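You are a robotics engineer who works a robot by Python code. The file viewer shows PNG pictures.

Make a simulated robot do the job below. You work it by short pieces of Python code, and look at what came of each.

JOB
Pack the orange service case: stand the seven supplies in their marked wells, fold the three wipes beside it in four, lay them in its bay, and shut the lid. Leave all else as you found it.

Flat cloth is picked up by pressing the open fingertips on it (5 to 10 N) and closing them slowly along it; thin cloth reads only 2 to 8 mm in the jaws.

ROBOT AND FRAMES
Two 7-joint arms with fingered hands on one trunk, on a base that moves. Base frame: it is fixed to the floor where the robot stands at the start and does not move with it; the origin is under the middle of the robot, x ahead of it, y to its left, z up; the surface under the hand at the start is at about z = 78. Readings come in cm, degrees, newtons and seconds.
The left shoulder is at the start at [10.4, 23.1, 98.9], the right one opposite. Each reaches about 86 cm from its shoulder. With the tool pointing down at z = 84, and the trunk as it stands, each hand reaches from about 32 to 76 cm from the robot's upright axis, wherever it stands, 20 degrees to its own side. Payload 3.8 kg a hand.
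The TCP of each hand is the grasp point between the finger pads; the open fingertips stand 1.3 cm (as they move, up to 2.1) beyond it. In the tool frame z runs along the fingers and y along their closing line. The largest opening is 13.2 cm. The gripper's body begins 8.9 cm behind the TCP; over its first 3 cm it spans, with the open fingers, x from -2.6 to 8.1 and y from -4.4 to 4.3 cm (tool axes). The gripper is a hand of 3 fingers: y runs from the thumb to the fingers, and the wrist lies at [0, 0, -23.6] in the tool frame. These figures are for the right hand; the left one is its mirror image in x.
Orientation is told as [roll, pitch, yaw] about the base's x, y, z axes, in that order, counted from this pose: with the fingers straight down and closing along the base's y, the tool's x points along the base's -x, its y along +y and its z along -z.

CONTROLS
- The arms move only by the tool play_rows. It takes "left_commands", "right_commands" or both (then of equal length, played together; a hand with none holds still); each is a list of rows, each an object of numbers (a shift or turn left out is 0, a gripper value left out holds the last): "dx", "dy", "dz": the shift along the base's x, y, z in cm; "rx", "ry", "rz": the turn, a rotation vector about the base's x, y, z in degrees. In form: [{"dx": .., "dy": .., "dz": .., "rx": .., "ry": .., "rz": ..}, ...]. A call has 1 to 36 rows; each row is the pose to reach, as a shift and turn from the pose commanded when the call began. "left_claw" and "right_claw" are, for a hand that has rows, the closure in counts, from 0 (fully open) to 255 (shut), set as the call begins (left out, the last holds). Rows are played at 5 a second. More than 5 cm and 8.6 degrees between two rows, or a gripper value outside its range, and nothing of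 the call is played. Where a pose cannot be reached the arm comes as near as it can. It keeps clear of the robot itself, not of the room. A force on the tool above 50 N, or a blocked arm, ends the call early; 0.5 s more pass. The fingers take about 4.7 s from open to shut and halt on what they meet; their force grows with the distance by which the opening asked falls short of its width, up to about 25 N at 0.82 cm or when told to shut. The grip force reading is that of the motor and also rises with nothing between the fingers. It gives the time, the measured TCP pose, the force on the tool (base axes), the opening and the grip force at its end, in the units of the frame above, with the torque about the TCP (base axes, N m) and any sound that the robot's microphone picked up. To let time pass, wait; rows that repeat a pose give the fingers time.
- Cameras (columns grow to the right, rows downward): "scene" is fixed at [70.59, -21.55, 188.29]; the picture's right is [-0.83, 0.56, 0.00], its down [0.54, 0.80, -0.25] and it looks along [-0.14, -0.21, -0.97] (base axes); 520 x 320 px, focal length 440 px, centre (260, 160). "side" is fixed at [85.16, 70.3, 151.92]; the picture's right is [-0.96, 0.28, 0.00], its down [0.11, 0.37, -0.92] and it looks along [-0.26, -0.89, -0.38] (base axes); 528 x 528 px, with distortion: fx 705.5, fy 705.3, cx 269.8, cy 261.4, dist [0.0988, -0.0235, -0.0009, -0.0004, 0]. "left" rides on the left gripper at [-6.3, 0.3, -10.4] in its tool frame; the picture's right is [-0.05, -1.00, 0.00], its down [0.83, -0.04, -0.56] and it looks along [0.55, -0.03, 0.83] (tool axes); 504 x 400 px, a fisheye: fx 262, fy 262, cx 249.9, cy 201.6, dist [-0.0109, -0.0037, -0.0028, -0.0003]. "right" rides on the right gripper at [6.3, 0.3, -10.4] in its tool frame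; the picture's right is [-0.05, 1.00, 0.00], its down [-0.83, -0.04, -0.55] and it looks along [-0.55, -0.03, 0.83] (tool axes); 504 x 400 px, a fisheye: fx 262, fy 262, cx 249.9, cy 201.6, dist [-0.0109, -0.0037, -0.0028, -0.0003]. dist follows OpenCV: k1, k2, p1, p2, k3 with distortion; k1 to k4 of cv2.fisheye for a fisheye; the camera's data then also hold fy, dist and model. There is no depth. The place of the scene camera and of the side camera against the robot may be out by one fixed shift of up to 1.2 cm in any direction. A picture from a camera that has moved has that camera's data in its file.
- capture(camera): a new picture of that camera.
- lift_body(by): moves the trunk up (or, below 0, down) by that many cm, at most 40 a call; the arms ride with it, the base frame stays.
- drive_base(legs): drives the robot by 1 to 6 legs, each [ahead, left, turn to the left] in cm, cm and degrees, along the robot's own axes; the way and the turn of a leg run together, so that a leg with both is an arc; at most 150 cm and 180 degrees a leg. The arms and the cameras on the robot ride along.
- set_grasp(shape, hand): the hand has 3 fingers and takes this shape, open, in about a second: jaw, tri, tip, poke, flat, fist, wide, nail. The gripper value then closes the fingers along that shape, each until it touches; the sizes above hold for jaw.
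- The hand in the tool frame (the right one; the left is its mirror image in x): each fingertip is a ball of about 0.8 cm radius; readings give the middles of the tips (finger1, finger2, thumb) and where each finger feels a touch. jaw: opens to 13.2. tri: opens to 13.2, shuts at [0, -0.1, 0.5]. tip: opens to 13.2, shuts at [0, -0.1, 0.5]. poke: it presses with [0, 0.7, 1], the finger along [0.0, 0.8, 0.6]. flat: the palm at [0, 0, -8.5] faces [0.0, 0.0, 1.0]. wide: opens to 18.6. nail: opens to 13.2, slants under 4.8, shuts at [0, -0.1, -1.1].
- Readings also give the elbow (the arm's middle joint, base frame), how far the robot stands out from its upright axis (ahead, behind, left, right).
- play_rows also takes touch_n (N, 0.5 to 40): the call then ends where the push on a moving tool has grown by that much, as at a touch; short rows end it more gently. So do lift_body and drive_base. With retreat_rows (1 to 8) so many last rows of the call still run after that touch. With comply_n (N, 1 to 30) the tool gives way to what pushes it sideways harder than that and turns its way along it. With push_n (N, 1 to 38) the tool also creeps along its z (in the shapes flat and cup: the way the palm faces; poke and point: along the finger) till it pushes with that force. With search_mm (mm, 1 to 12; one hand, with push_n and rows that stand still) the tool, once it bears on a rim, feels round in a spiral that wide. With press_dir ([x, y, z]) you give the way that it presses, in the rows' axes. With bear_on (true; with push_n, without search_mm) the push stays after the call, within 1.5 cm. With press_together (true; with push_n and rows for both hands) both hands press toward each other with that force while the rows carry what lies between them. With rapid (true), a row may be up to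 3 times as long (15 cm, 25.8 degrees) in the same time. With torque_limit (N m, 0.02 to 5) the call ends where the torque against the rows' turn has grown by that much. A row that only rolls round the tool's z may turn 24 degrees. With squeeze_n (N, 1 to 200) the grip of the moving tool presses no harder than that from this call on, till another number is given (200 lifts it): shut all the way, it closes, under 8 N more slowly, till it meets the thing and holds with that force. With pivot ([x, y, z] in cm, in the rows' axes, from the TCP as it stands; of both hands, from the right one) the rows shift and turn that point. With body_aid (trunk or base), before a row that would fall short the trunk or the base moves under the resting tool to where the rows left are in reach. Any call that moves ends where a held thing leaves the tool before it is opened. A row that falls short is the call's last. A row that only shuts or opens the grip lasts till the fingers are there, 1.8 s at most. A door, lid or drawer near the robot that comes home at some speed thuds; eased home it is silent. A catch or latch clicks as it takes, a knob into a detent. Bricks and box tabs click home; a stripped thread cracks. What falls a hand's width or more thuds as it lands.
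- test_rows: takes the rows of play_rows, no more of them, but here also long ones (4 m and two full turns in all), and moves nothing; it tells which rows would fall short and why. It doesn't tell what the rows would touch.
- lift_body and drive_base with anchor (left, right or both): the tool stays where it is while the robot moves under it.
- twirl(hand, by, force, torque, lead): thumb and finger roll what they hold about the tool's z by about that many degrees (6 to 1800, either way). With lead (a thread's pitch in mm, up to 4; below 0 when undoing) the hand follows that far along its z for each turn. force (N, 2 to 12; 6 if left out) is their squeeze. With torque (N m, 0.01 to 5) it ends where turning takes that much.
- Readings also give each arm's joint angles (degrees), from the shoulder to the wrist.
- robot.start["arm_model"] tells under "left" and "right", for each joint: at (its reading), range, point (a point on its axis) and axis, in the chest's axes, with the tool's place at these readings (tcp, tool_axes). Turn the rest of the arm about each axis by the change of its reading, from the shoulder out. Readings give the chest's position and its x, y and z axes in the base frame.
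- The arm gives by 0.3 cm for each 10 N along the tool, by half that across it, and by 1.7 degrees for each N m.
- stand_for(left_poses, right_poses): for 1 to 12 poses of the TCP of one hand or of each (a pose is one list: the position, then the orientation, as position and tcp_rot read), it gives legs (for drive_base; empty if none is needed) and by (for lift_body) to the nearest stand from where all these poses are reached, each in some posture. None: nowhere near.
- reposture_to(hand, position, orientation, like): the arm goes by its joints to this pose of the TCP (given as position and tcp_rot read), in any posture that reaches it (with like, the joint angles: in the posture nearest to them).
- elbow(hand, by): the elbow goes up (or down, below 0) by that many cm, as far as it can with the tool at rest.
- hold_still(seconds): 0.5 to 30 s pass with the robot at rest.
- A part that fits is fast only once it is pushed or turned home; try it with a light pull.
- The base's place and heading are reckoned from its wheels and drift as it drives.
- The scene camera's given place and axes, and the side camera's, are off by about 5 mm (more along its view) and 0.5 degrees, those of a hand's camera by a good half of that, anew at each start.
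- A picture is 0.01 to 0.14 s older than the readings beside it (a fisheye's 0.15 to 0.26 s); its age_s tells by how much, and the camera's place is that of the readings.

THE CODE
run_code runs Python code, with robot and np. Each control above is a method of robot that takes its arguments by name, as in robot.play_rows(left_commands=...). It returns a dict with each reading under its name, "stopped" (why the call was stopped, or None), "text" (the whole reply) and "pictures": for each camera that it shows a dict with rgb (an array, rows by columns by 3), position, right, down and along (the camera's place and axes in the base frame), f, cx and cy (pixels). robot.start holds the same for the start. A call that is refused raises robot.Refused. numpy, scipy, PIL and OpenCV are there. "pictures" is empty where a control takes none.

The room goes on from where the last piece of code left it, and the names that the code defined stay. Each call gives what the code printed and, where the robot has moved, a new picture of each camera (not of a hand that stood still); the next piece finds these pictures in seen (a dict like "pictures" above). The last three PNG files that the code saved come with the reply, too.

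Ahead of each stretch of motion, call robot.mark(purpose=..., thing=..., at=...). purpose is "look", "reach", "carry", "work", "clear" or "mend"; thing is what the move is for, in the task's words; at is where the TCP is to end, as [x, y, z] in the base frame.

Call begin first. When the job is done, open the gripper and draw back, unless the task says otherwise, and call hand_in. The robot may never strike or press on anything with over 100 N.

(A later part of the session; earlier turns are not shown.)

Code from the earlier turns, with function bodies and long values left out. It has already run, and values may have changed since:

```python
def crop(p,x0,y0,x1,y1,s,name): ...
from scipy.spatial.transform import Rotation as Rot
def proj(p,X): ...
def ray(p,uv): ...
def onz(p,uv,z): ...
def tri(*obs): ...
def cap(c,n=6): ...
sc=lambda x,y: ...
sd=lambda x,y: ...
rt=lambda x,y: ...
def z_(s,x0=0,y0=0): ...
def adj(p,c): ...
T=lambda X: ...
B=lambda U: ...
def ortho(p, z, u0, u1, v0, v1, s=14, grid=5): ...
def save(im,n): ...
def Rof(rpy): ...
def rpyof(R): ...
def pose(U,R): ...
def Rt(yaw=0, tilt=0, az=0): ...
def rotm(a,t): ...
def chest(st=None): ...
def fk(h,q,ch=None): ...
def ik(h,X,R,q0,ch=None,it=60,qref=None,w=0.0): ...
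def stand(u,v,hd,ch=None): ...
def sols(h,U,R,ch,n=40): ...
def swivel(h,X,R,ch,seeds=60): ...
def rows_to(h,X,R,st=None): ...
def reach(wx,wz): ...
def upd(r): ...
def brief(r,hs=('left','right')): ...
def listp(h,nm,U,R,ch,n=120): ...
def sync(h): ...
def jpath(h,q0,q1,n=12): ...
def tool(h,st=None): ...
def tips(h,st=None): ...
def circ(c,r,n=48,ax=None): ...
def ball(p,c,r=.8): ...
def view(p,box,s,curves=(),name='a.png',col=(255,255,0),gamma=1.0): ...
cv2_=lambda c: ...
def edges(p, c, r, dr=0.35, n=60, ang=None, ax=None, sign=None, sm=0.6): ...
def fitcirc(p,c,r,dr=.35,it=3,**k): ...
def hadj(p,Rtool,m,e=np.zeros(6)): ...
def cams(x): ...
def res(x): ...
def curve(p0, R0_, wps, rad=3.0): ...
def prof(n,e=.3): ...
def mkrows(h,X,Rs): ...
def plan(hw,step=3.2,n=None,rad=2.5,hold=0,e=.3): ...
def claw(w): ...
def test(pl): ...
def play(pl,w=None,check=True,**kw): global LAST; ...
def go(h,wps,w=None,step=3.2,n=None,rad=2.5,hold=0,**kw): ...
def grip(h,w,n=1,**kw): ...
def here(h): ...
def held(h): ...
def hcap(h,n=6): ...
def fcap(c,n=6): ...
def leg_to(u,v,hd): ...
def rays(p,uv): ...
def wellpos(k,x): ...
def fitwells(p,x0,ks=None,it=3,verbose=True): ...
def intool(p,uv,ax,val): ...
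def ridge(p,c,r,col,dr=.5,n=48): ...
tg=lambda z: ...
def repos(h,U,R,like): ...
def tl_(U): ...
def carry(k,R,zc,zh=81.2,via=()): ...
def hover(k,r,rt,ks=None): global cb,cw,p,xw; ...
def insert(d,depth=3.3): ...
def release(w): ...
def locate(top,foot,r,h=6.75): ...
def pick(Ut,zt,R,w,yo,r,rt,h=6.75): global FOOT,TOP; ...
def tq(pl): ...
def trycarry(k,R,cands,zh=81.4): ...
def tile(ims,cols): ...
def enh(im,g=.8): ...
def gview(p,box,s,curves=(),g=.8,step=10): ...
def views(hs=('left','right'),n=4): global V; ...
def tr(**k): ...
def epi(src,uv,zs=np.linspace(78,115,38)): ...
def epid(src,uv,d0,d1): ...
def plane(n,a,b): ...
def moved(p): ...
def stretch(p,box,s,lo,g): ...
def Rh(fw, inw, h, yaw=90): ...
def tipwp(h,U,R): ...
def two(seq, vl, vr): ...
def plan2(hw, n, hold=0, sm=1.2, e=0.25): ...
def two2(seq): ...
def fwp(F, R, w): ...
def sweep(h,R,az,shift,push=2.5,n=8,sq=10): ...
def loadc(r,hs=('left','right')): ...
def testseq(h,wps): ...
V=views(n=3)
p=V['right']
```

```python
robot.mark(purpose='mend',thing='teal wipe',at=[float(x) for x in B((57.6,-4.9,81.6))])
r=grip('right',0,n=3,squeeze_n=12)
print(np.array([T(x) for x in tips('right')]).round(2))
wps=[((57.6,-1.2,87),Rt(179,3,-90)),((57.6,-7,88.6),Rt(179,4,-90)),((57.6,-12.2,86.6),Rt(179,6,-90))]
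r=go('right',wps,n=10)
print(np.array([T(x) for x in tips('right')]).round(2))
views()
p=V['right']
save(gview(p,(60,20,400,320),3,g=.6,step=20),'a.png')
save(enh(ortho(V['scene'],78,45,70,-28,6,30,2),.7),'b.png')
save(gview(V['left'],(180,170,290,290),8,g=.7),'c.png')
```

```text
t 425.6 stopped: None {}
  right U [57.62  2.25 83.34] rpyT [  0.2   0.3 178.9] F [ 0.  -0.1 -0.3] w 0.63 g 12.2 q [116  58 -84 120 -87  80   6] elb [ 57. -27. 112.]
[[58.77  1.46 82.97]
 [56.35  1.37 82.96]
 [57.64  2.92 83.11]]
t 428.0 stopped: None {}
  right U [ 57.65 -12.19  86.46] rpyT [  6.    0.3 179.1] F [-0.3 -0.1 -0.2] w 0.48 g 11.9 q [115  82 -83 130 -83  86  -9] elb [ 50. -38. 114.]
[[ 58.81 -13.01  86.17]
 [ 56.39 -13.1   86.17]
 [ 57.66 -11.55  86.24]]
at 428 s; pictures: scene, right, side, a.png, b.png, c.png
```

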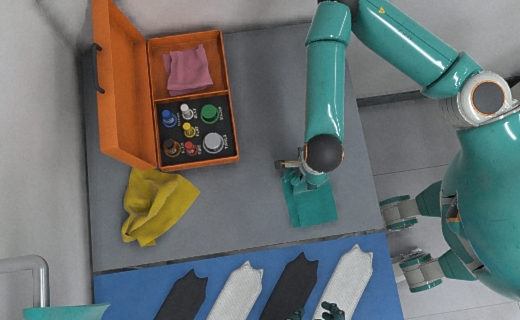

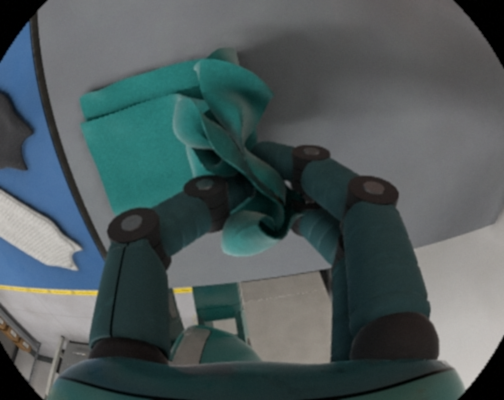

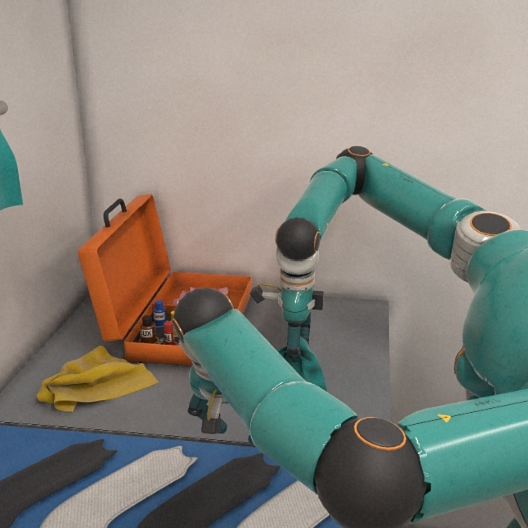

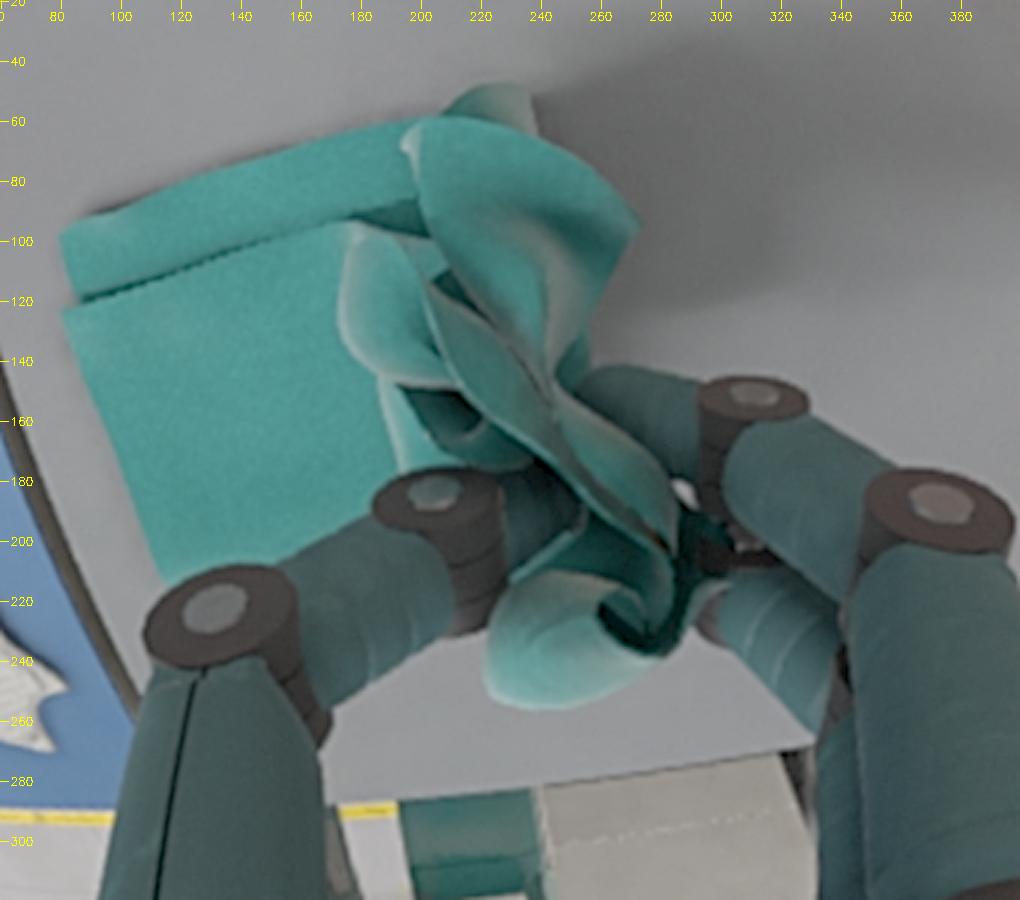

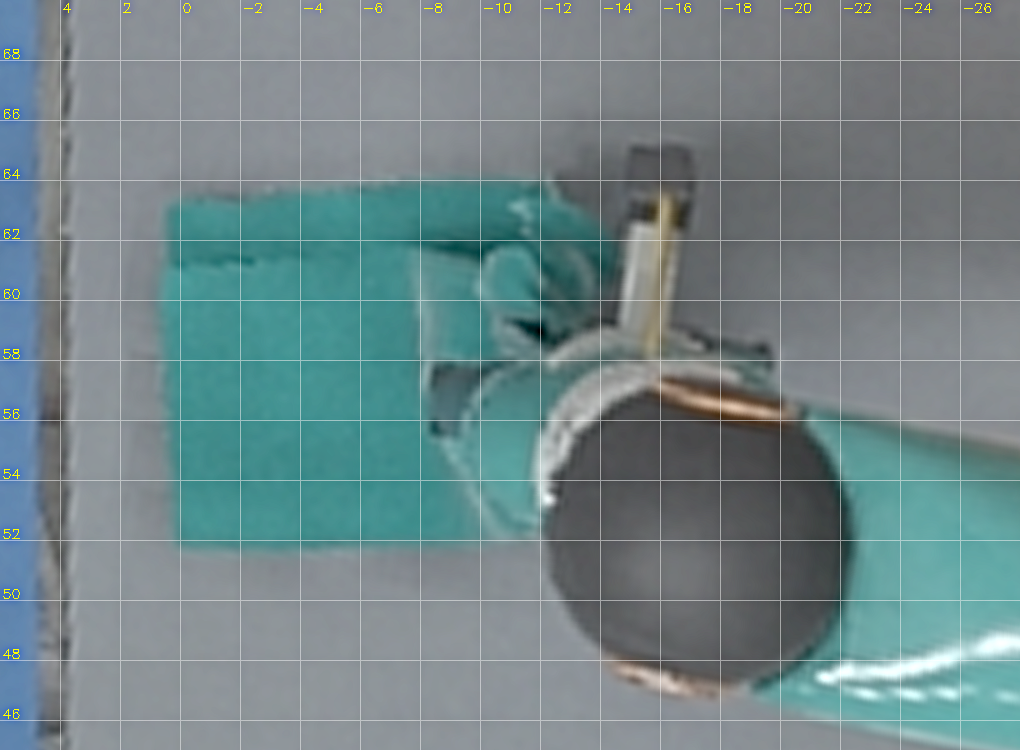

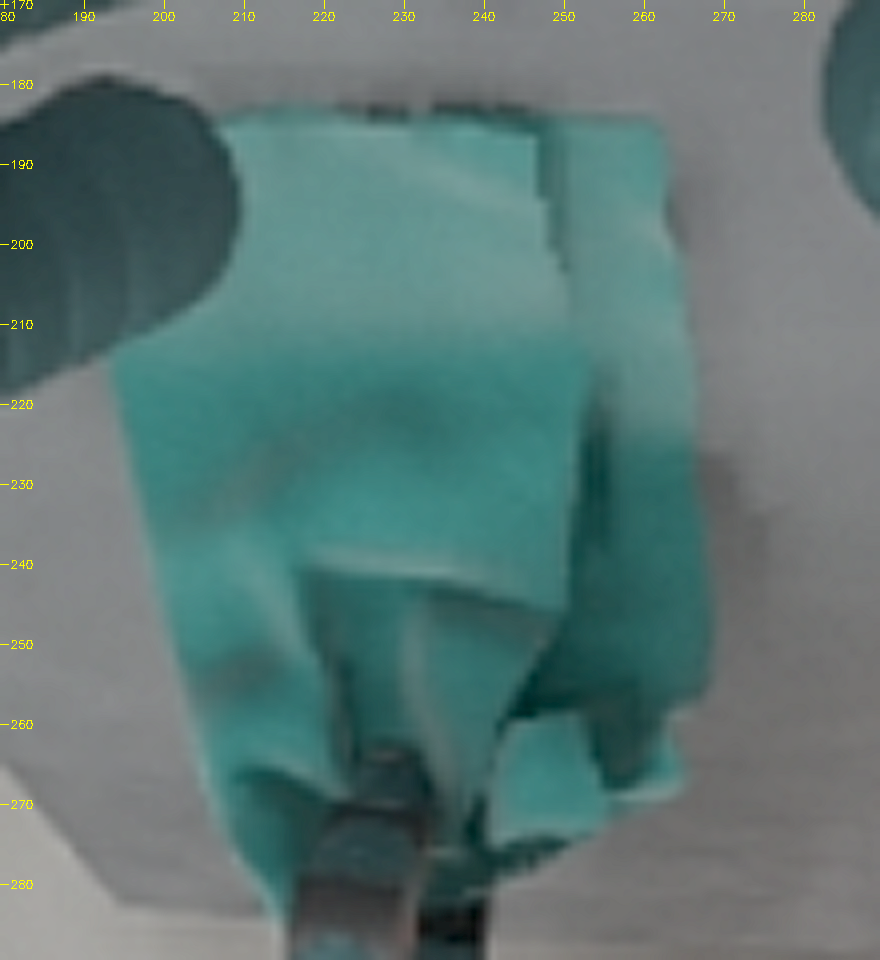

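```python
wps=[((57.6,-16.2,84.6),Rt(179,4,-90)),((57.6,-12.5,85),Rt(179,12,-90)),((57.6,-8.5,84.4),Rt(179,22,-90)),((57.6,-5.8,82.2),Rt(179,30,-90))]
r=go('right',wps[:1],n=5)
views()
p=V['right']
a1=gview(p,(60,20,400,320),2,g=.6,step=20);c1=gview(V['left'],(180,170,290,290),5,g=.7)
r=go('right',wps[1:],n=11)
print(np.array([T(x) for x in tips('right')]).round(2))
views()
p=V['right']
save(tile([a1,gview(p,(60,20,400,320),2,g=.6,step=20)],2),'a.png')
save(enh(ortho(p,78.5,48,68,-16,6,40,1),.7),'b.png')
save(tile([c1,gview(V['left'],(180,170,290,290),5,g=.7)],2),'c.png')
```

```text
t 429.4 stopped: None {}
  right U [ 57.63 -16.16  84.53] rpyT [  4.3   0.2 179. ] F [ 0.  -0.1 -0.1] w 0.48 g 12.3 q [112  90 -85 132 -86  81 -16] elb [ 46. -41. 114.]
t 432.1 stopped: None {}
  right U [57.57 -5.77 82.02] rpyT [ 30.1   0.3 179.1] F [ 0.4 -0.1 -0.5] w 0.46 g 12.1 q [122  50 -97 115 -83  99   8] elb [ 58. -22. 113.]
[[58.73 -6.64 82.08]
 [56.31 -6.72 82.14]
 [57.58 -5.27 81.56]]
at 432 s; pictures: scene, right, side, a.png, b.png, c.png
```

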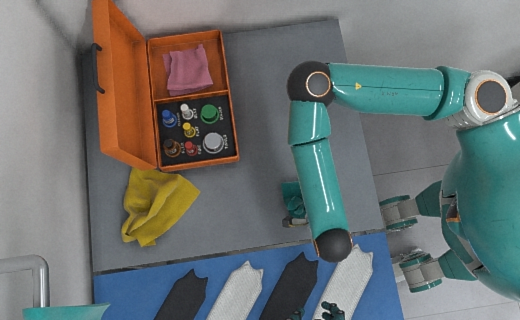

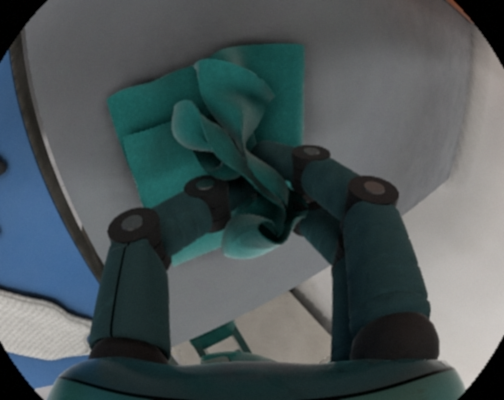

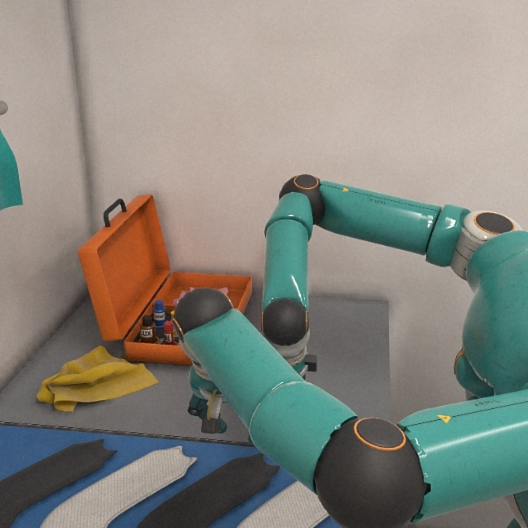

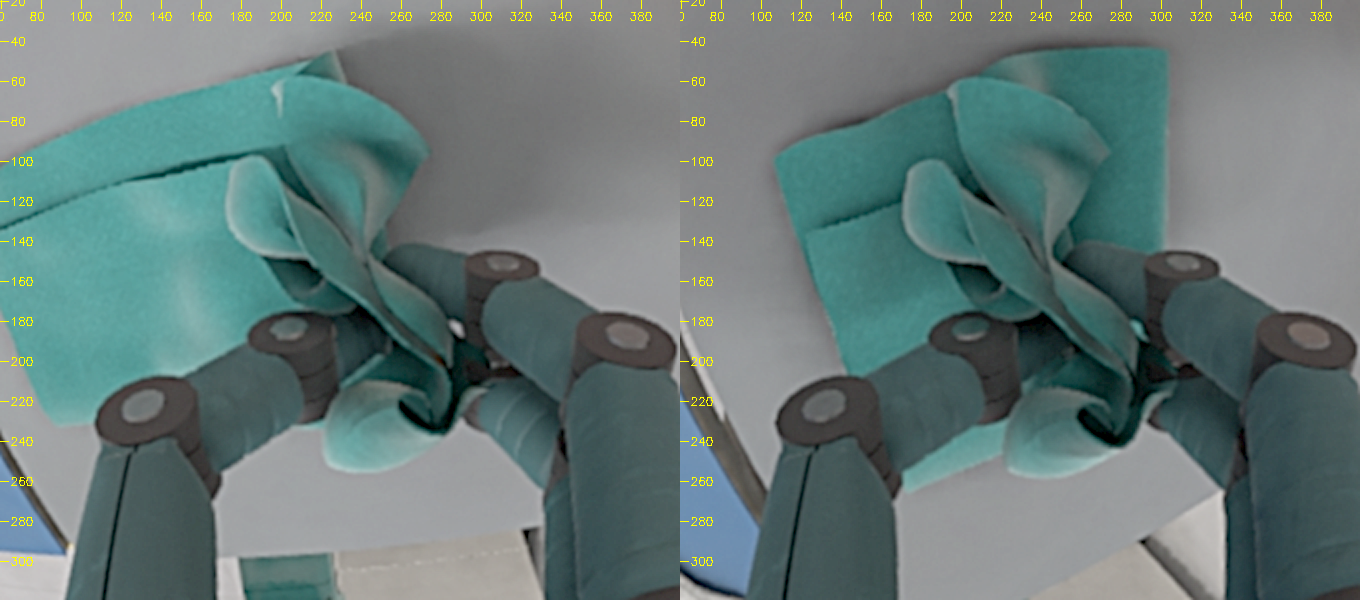

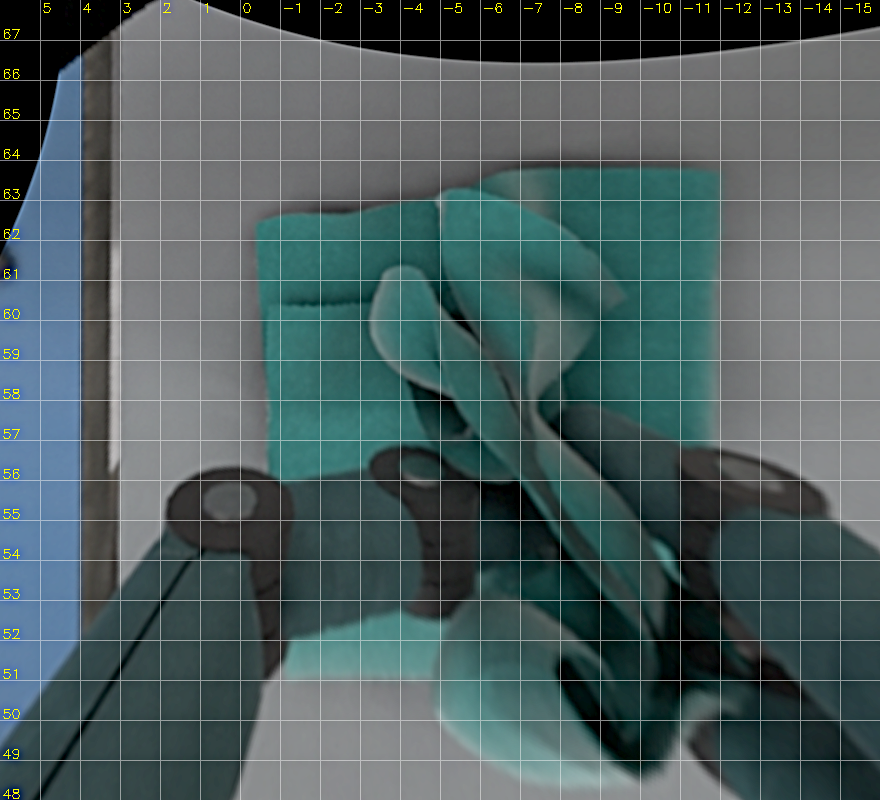

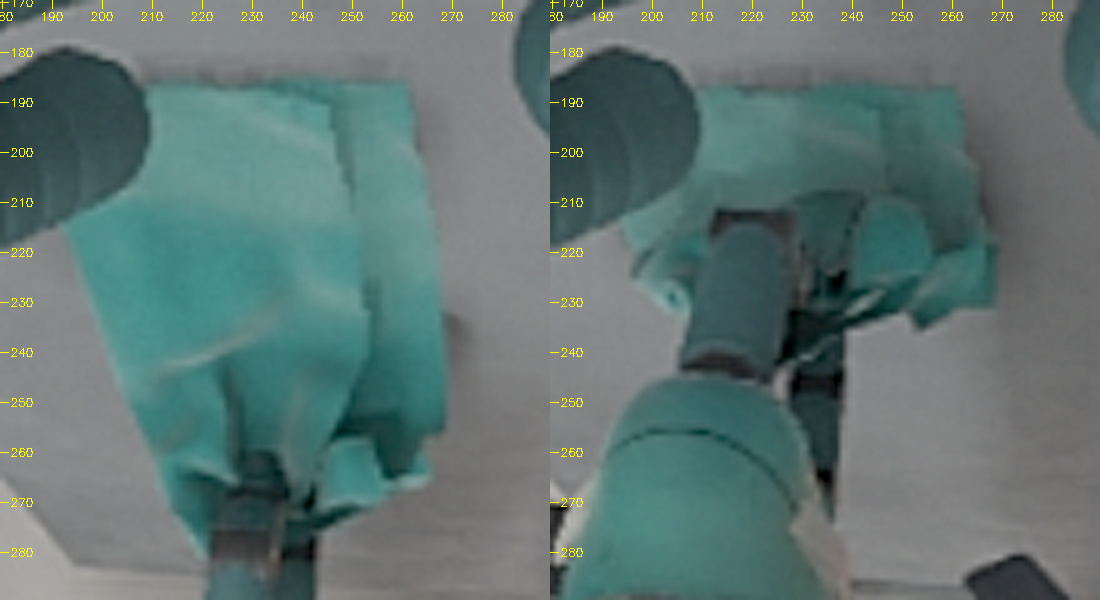

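```python
robot.mark(purpose='work',thing='teal wipe',at=[float(x) for x in B((57.6,1.8,81.1))])
r=go('right',[((57.6,-5.6,81.4),Rt(179,22,-90))],w=4.4,n=7,squeeze_n=200)
print(np.array([T(x) for x in tips('right')]).round(2))
views(('right',));a1=gview(V['right'],(60,20,400,320),2,g=.6,step=20)
r=go('right',[((57.6,-2.5,81.1),Rt(179,12,-90)),((57.6,1.8,81.0),Rt(179,4,-90))],n=8)
print(np.array([T(x) for x in tips('right')]).round(2))
views()
p=V['right']
save(tile([a1,gview(p,(160,20,500,320),2,g=.6,step=20)],2),'a.png')
save(enh(ortho(p,78.5,48,68,-16,6,40,1),.7),'b.png')
save(gview(V['left'],(180,160,290,280),8,g=.7),'c.png')
```

```text
t 433.6 stopped: None {}
  right U [57.62 -5.56 81.32] rpyT [ 22.5   0.5 179.1] F [ 0.2 -0.4 -0.4] w 4.38 g 0.0 q [120  55 -95 118 -86  94   7] elb [ 58. -25. 113.]
[[58.78 -8.49 82.06]
 [56.34 -8.46 81.94]
 [57.67 -2.84 79.79]]
t 435.6 stopped: None {}
  right U [57.6   1.93 80.86] rpyT [  4.2   0.2 178.9] F [ 0.2 -0.1  0. ] w 4.38 g 0.0 q [116  55 -88 118 -88  81   7] elb [ 58. -25. 111.]
[[58.75 -1.08 80.64]
 [56.31 -1.01 80.54]
 [57.66  5.   80.26]]
at 436 s; pictures: scene, right, side, a.png, b.png, c.png
```

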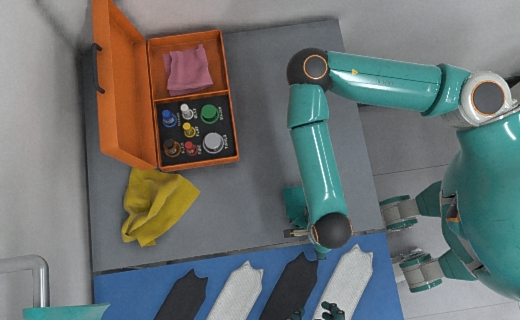

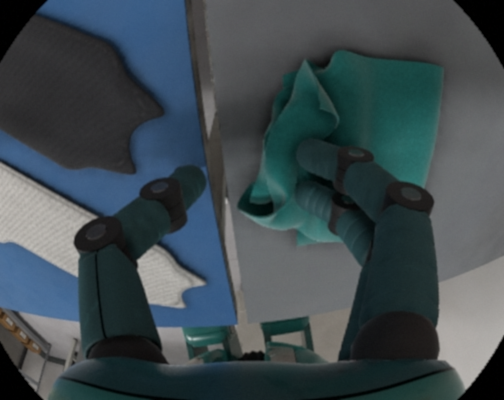

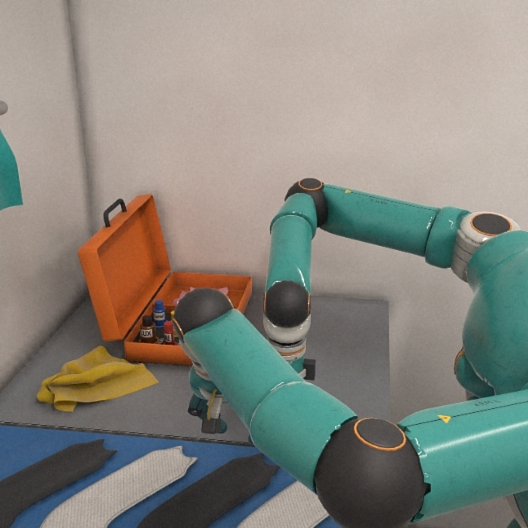

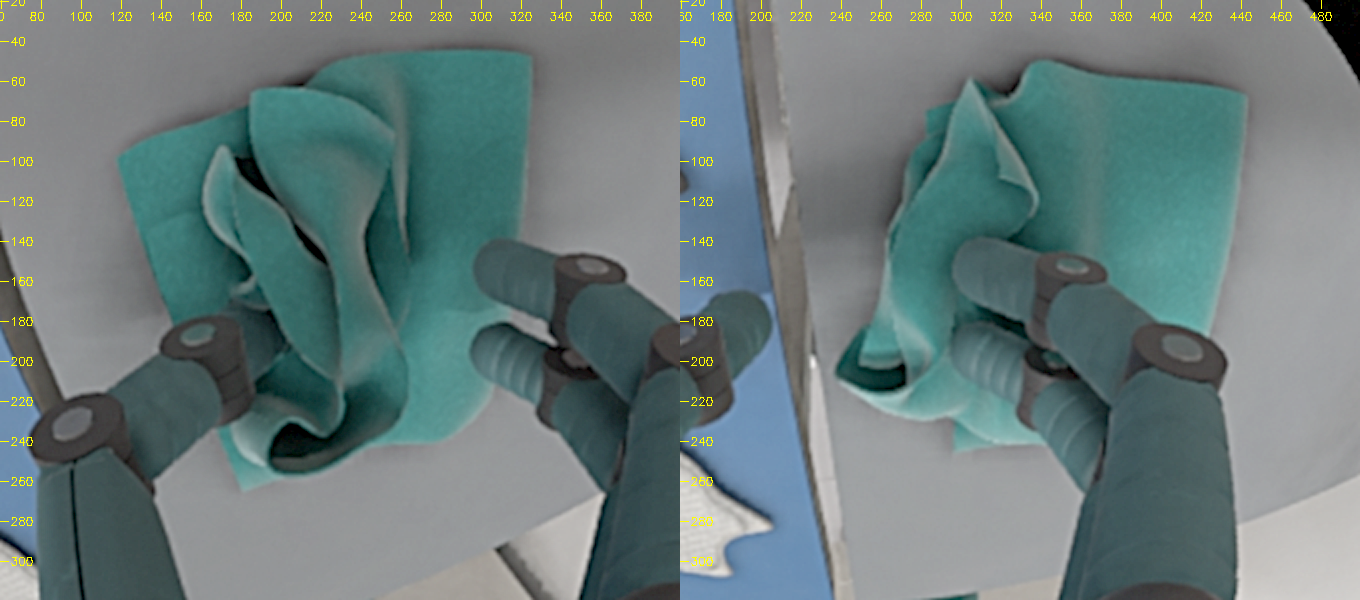

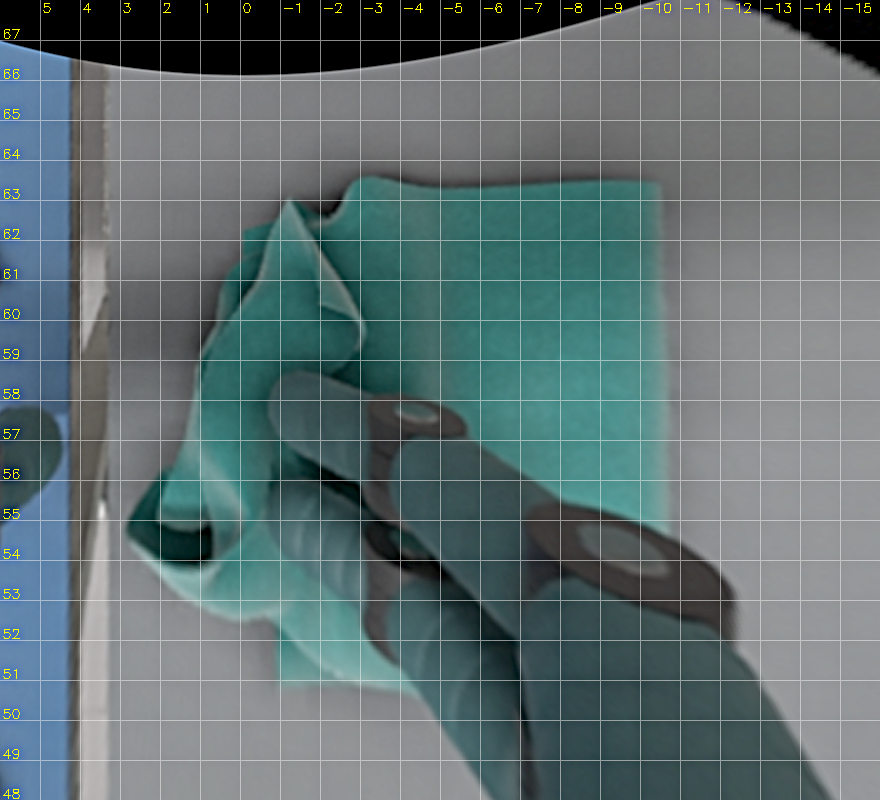

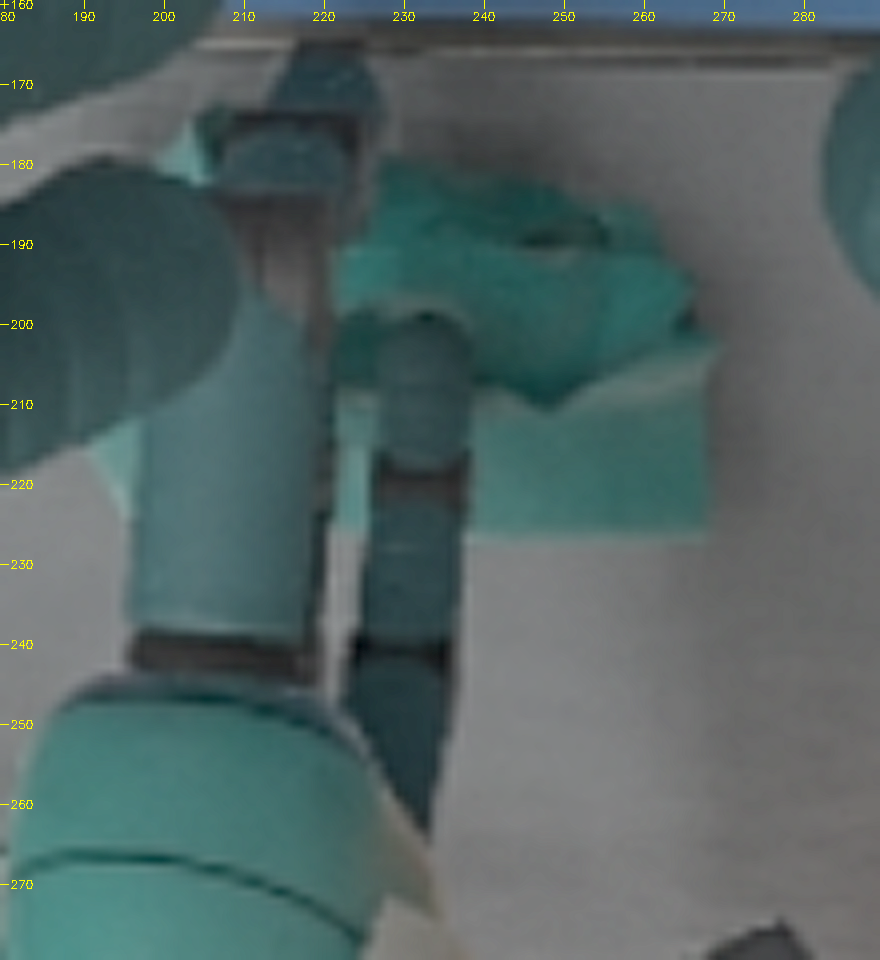

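```python
R=Rt(179,3,-90)
robot.mark(purpose='reach',thing='teal wipe',at=[float(x) for x in B((57.2,-8.6,79.8))])
r=go('right',[((57.6,3.0,81.3),R),((57.6,2,84),R),((57.2,-8.8,83.3),R)],n=10,rad=1.5)
views()
p=V['right']
save(gview(p,(60,20,400,320),3,g=.6,step=20),'a.png')
save(enh(ortho(p,78.5,48,68,-16,6,40,1),.7),'b.png')
save(tile([gview(V['left'],(180,160,290,250),7,g=.7),enh(ortho(V['scene'],78.3,48,68,-18,6,30,2),.7)],2),'c.png')
```

```text
t 438.0 stopped: None {}
  right U [57.24 -8.79 83.24] rpyT [  3.    0.  178.9] F [-0.  -0.4  0. ] w 4.38 g 0.1 q [114  77 -86 130 -87  80  -4] elb [ 52. -36. 113.]
at 438 s; pictures: scene, right, side, a.png, b.png, c.png
```

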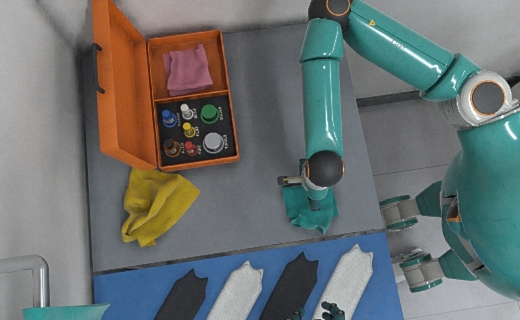

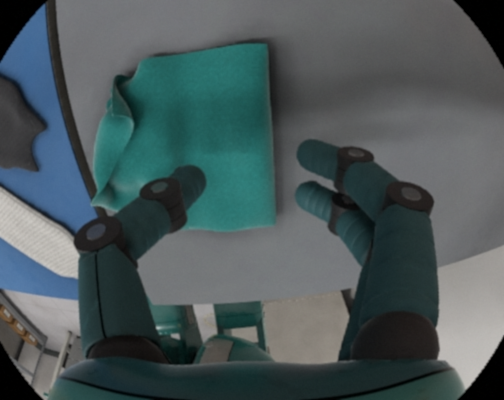

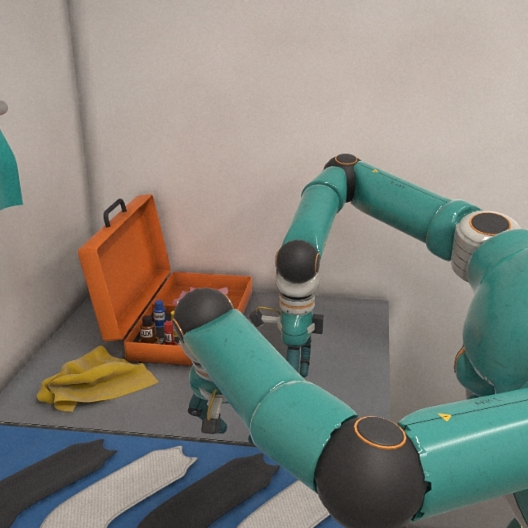

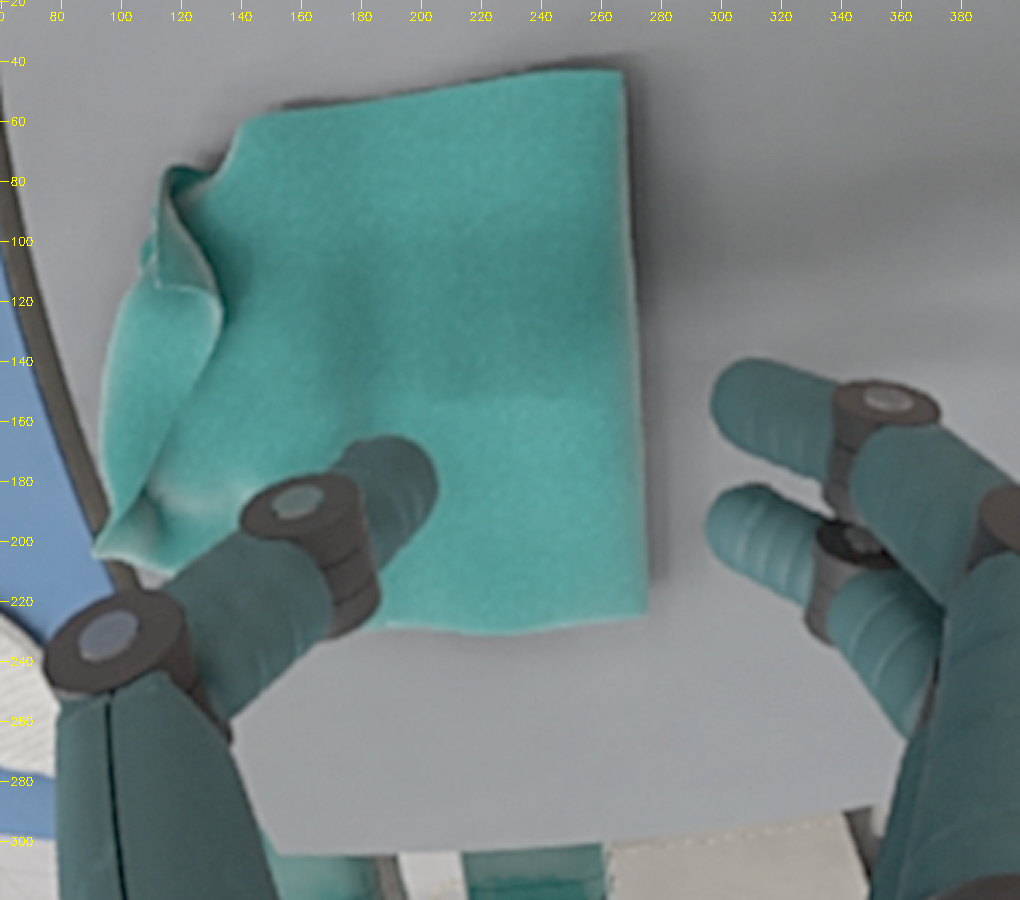

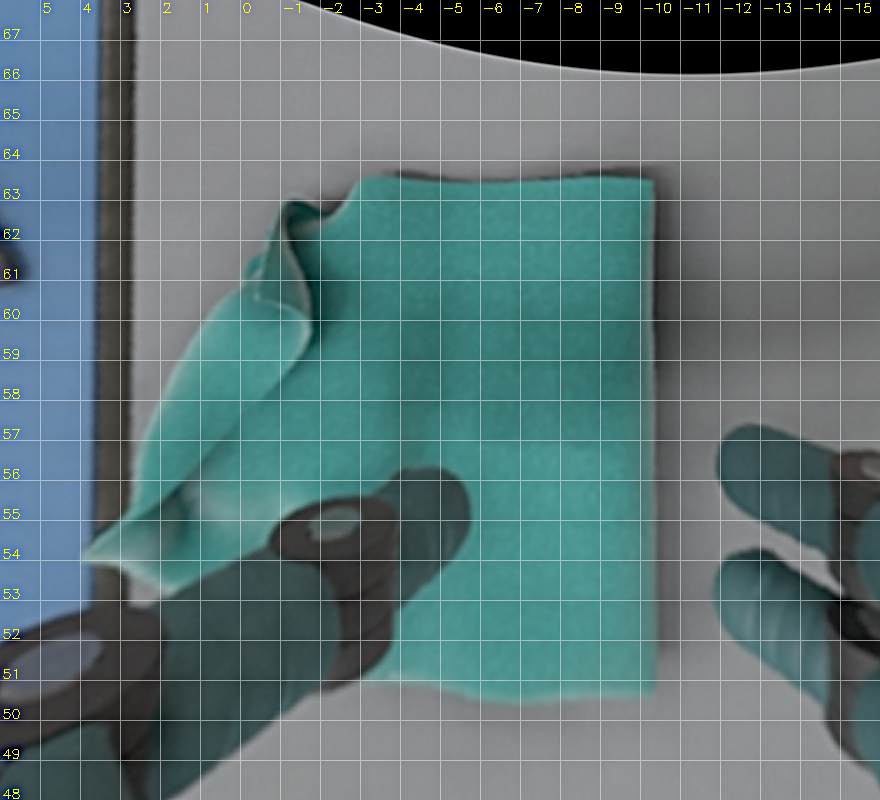

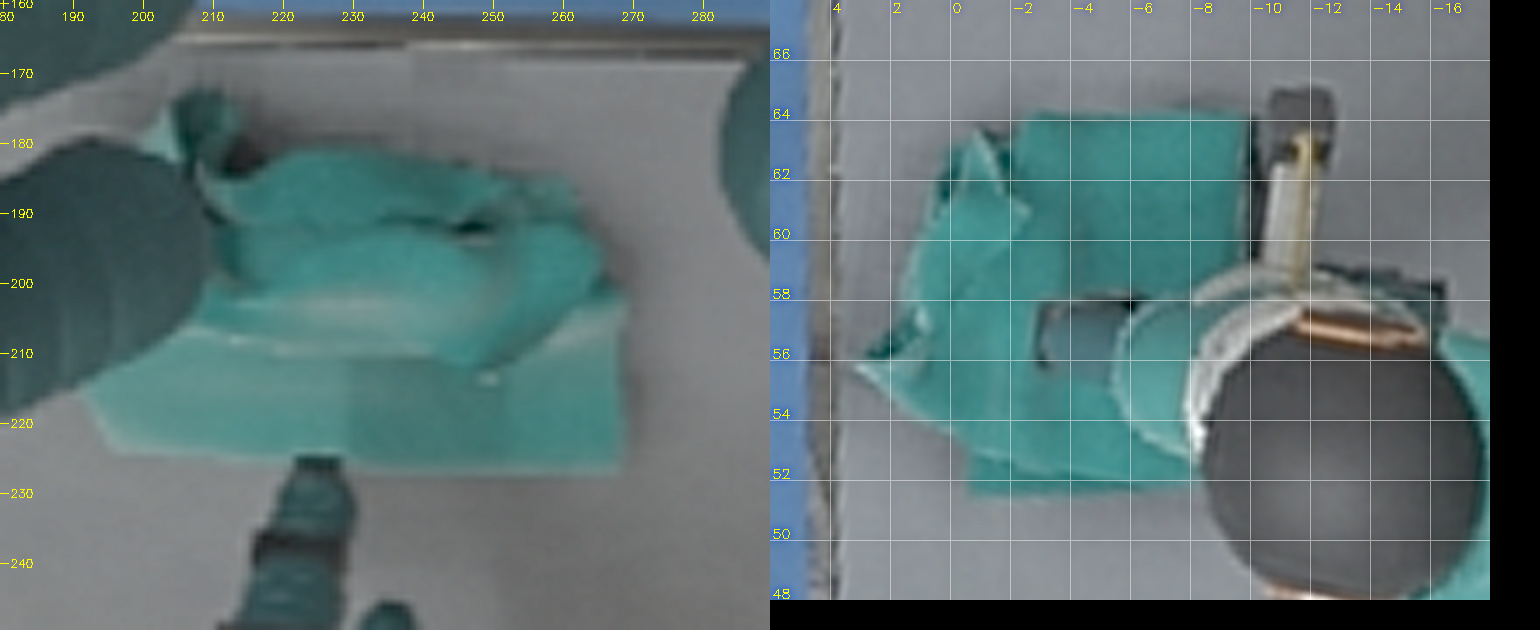

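```python
R=Rt(179,10,-90)
th=np.array([55.3,-4.6,79.9])
U=th-T(R@[0,-3.0,.4]);print(U)
robot.mark(purpose='work',thing='teal wipe',at=[float(x) for x in B(U+np.array([0,-3.6,-.6]))])
r=go('right',[(U,R)],n=5)
p=here('right')
r=go('right',[(p+np.array([0,0,-1.2]),R)],n=3,touch_n=1.5)
print(np.array([T(x) for x in tips('right')]).round(2))
p=here('right')
X=np.array([B(p+np.array([0,-3.6*s,-.02])) for s in np.linspace(1/8,1,8)])
r=play({'right':(X,Rot.from_matrix([R]*len(X)))},check=False,push_n=1.8)
print(np.array([T(x) for x in tips('right')]).round(2))
views()
p=V['right']
save(gview(p,(60,20,400,320),3,g=.6,step=20),'a.png')
save(enh(ortho(p,78.5,48,68,-16,6,40,1),.7),'b.png')
save(tile([gview(V['left'],(180,160,290,250),7,g=.7),enh(ortho(V['scene'],78.3,48,68,-18,6,30,2),.7)],2),'c.png')
```

```text
[55.25 -7.48 80.81]
t 439.3 stopped: None {}
  right U [55.26 -7.36 80.72] rpyT [ 10.1   0.2 179. ] F [ 0.2 -0.6 -0.2] w 4.38 g 0.1 q [115  68 -91 130 -90  84   6] elb [ 55. -32. 112.]
t 440.6 stopped: stopped in row 3 (right hand): the force on the tool changed by as much as was asked; the commanded pose now lies on the row's line, as far along as the tool got {}
  right U [55.24 -7.43 79.95] rpyT [  9.9   0.2 179. ] F [ 0.1 -0.3  1.6] w 4.36 g 0.1 q [114  68 -91 130 -91  83   6] elb [ 55. -32. 112.]
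[[ 56.39 -10.45  80.03]
 [ 53.95 -10.4   79.93]
 [ 55.29  -4.44  79.05]]
t 442.6 stopped: None {}
  right U [ 55.22 -10.97  79.98] rpyT [ 10.    0.1 179. ] F [ 0.4 -0.1  0.4] w 4.38 g 0.0 q [113  74 -91 133 -92  83   2] elb [ 53. -35. 112.]
[[ 56.38 -13.99  80.06]
 [ 53.94 -13.94  79.97]
 [ 55.27  -7.98  79.08]]
at 443 s; pictures: scene, right, side, a.png, b.png, c.png
```

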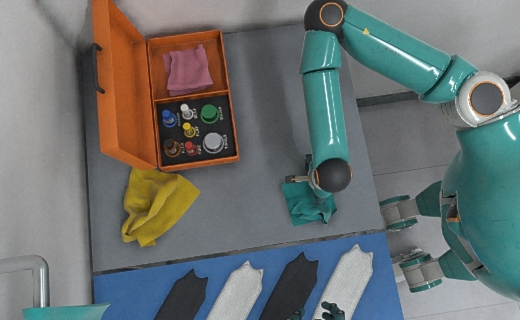

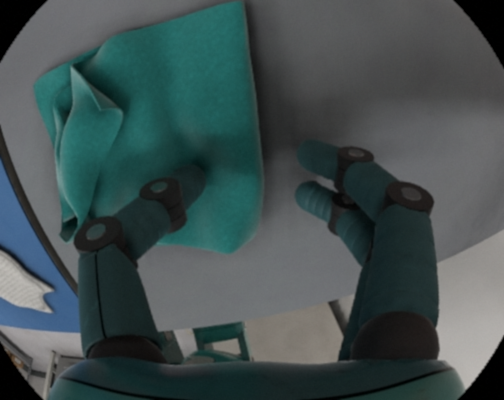

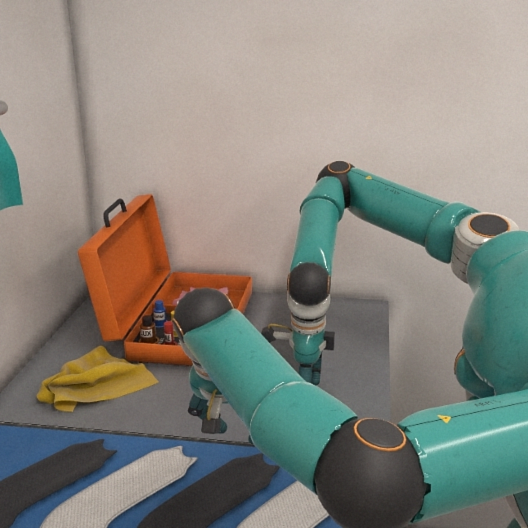

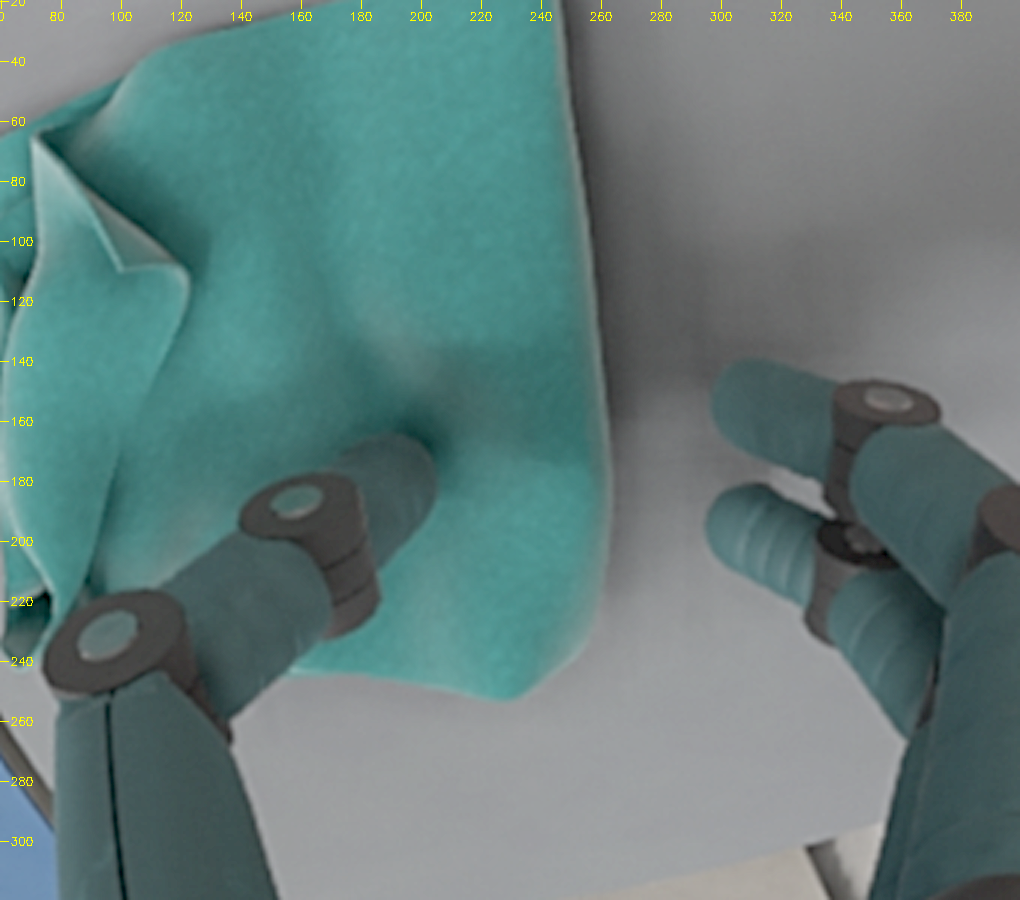

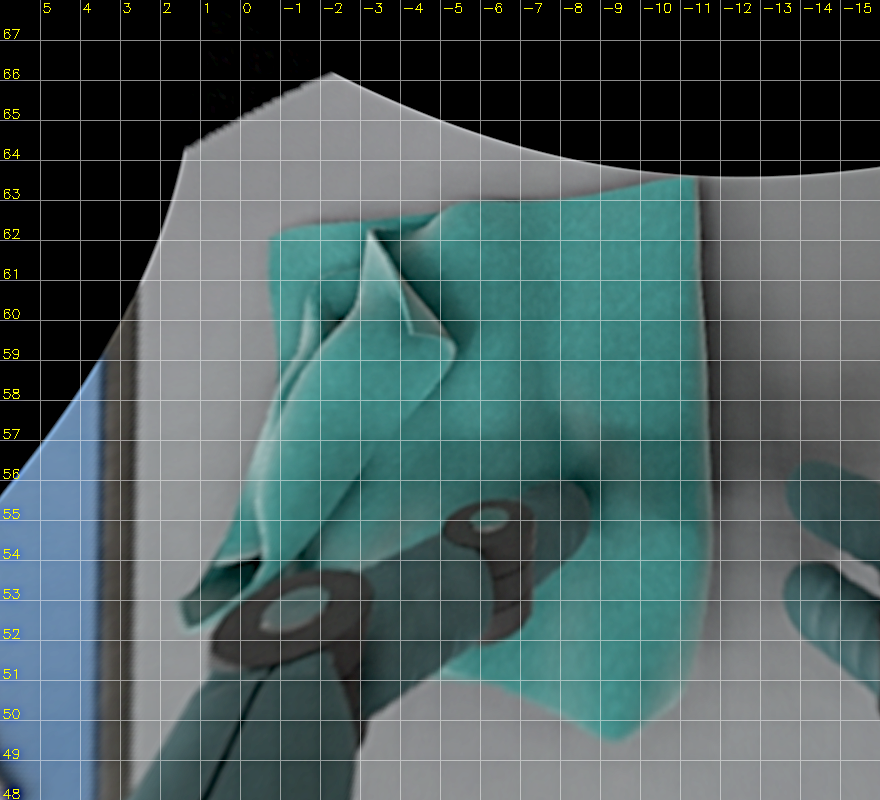

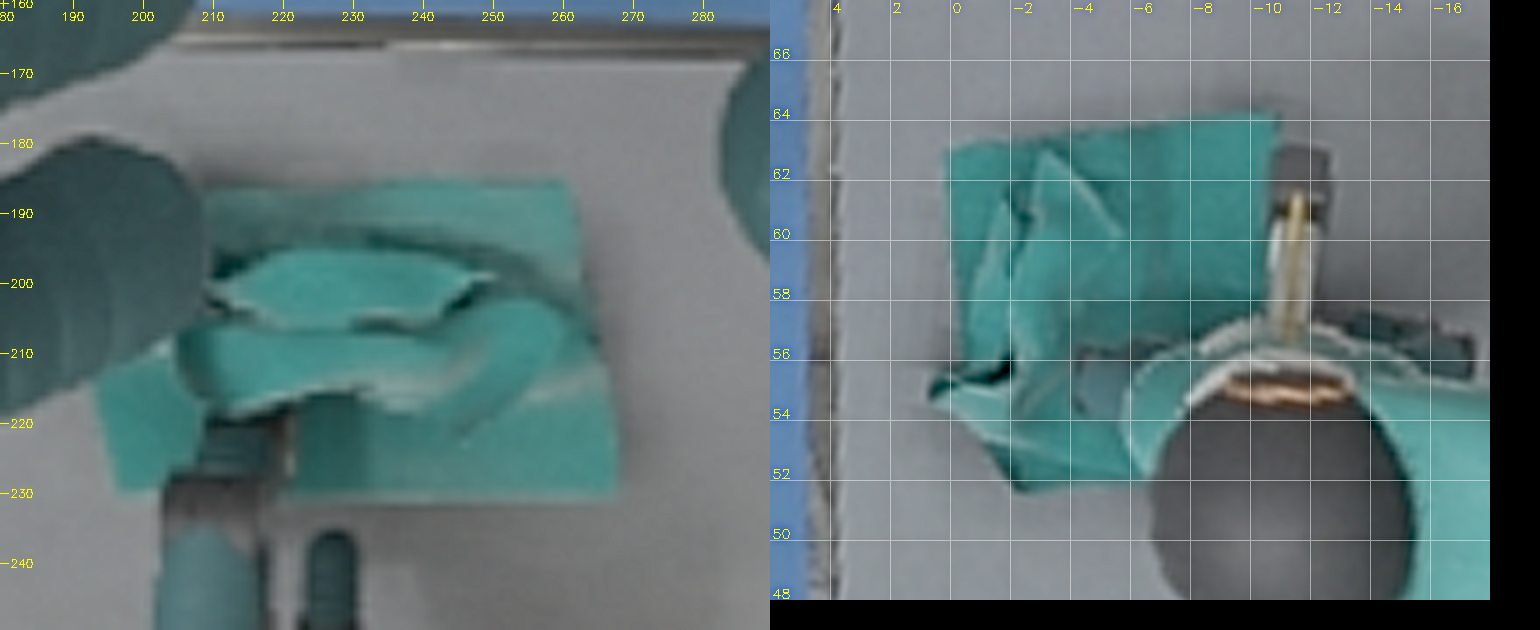

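```python
R=Rt(179,2.4,100)
robot.mark(purpose='reach',thing='teal wipe',at=[float(x) for x in B((57.2,-8.1,79.4))])
r=go('right',[((55.6,-10.9,81.1),Rt(179,6,-90)),((57.2,-10.45,81.0),R),((57.2,-10.45,80.2),R)],n=6,rad=.6)
r=sweep('right',R,90,2.3)
views()
p=V['right']
save(gview(p,(60,20,400,320),3,g=.6,step=20),'a.png')
save(tile([gview(V['left'],(180,160,290,250),7,g=.7),enh(ortho(V['scene'],78.3,48,68,-18,6,30,2),.7)],2),'c.png')
```

```text
t 444.2 stopped: None {}
  right U [ 57.23 -10.55  80.12] rpyT [ -1.9  -0.1 178.9] F [-0.4 -0.1  0.2] w 4.36 g 0.0 q [109  83 -88 131 -90  72  -9] elb [ 49. -39. 112.]
t 445.5 stopped: stopped in row 4 (right hand): the force on the tool changed by as much as was asked; the commanded pose now lies on the row's line, as far along as the tool got {}
  right U [ 57.28 -10.47  79.41] rpyT [ -1.8  -0.1 179. ] F [ 0.3 -0.4  1.5] w 4.46 g 0.1 q [108  82 -88 131 -92  71  -9] elb [ 50. -39. 112.]
[[ 58.44 -13.45  78.87]
 [ 56.   -13.37  78.79]
 [ 57.34  -7.36  79.14]]
t 448.1 stopped: None {}
  right U [57.22 -8.19 79.59] rpyT [ -2.3  -0.5 179. ] F [-0.3 -1.7  2.4] w 0.0 g 10.7 q [108  78 -87 130 -91  72  -6] elb [ 51. -37. 111.]
[[58.47 -9.29 79.  ]
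 [56.04 -9.16 78.91]
 [57.27 -7.66 79.18]]
at 448 s; pictures: scene, right, side, a.png, c.png
```

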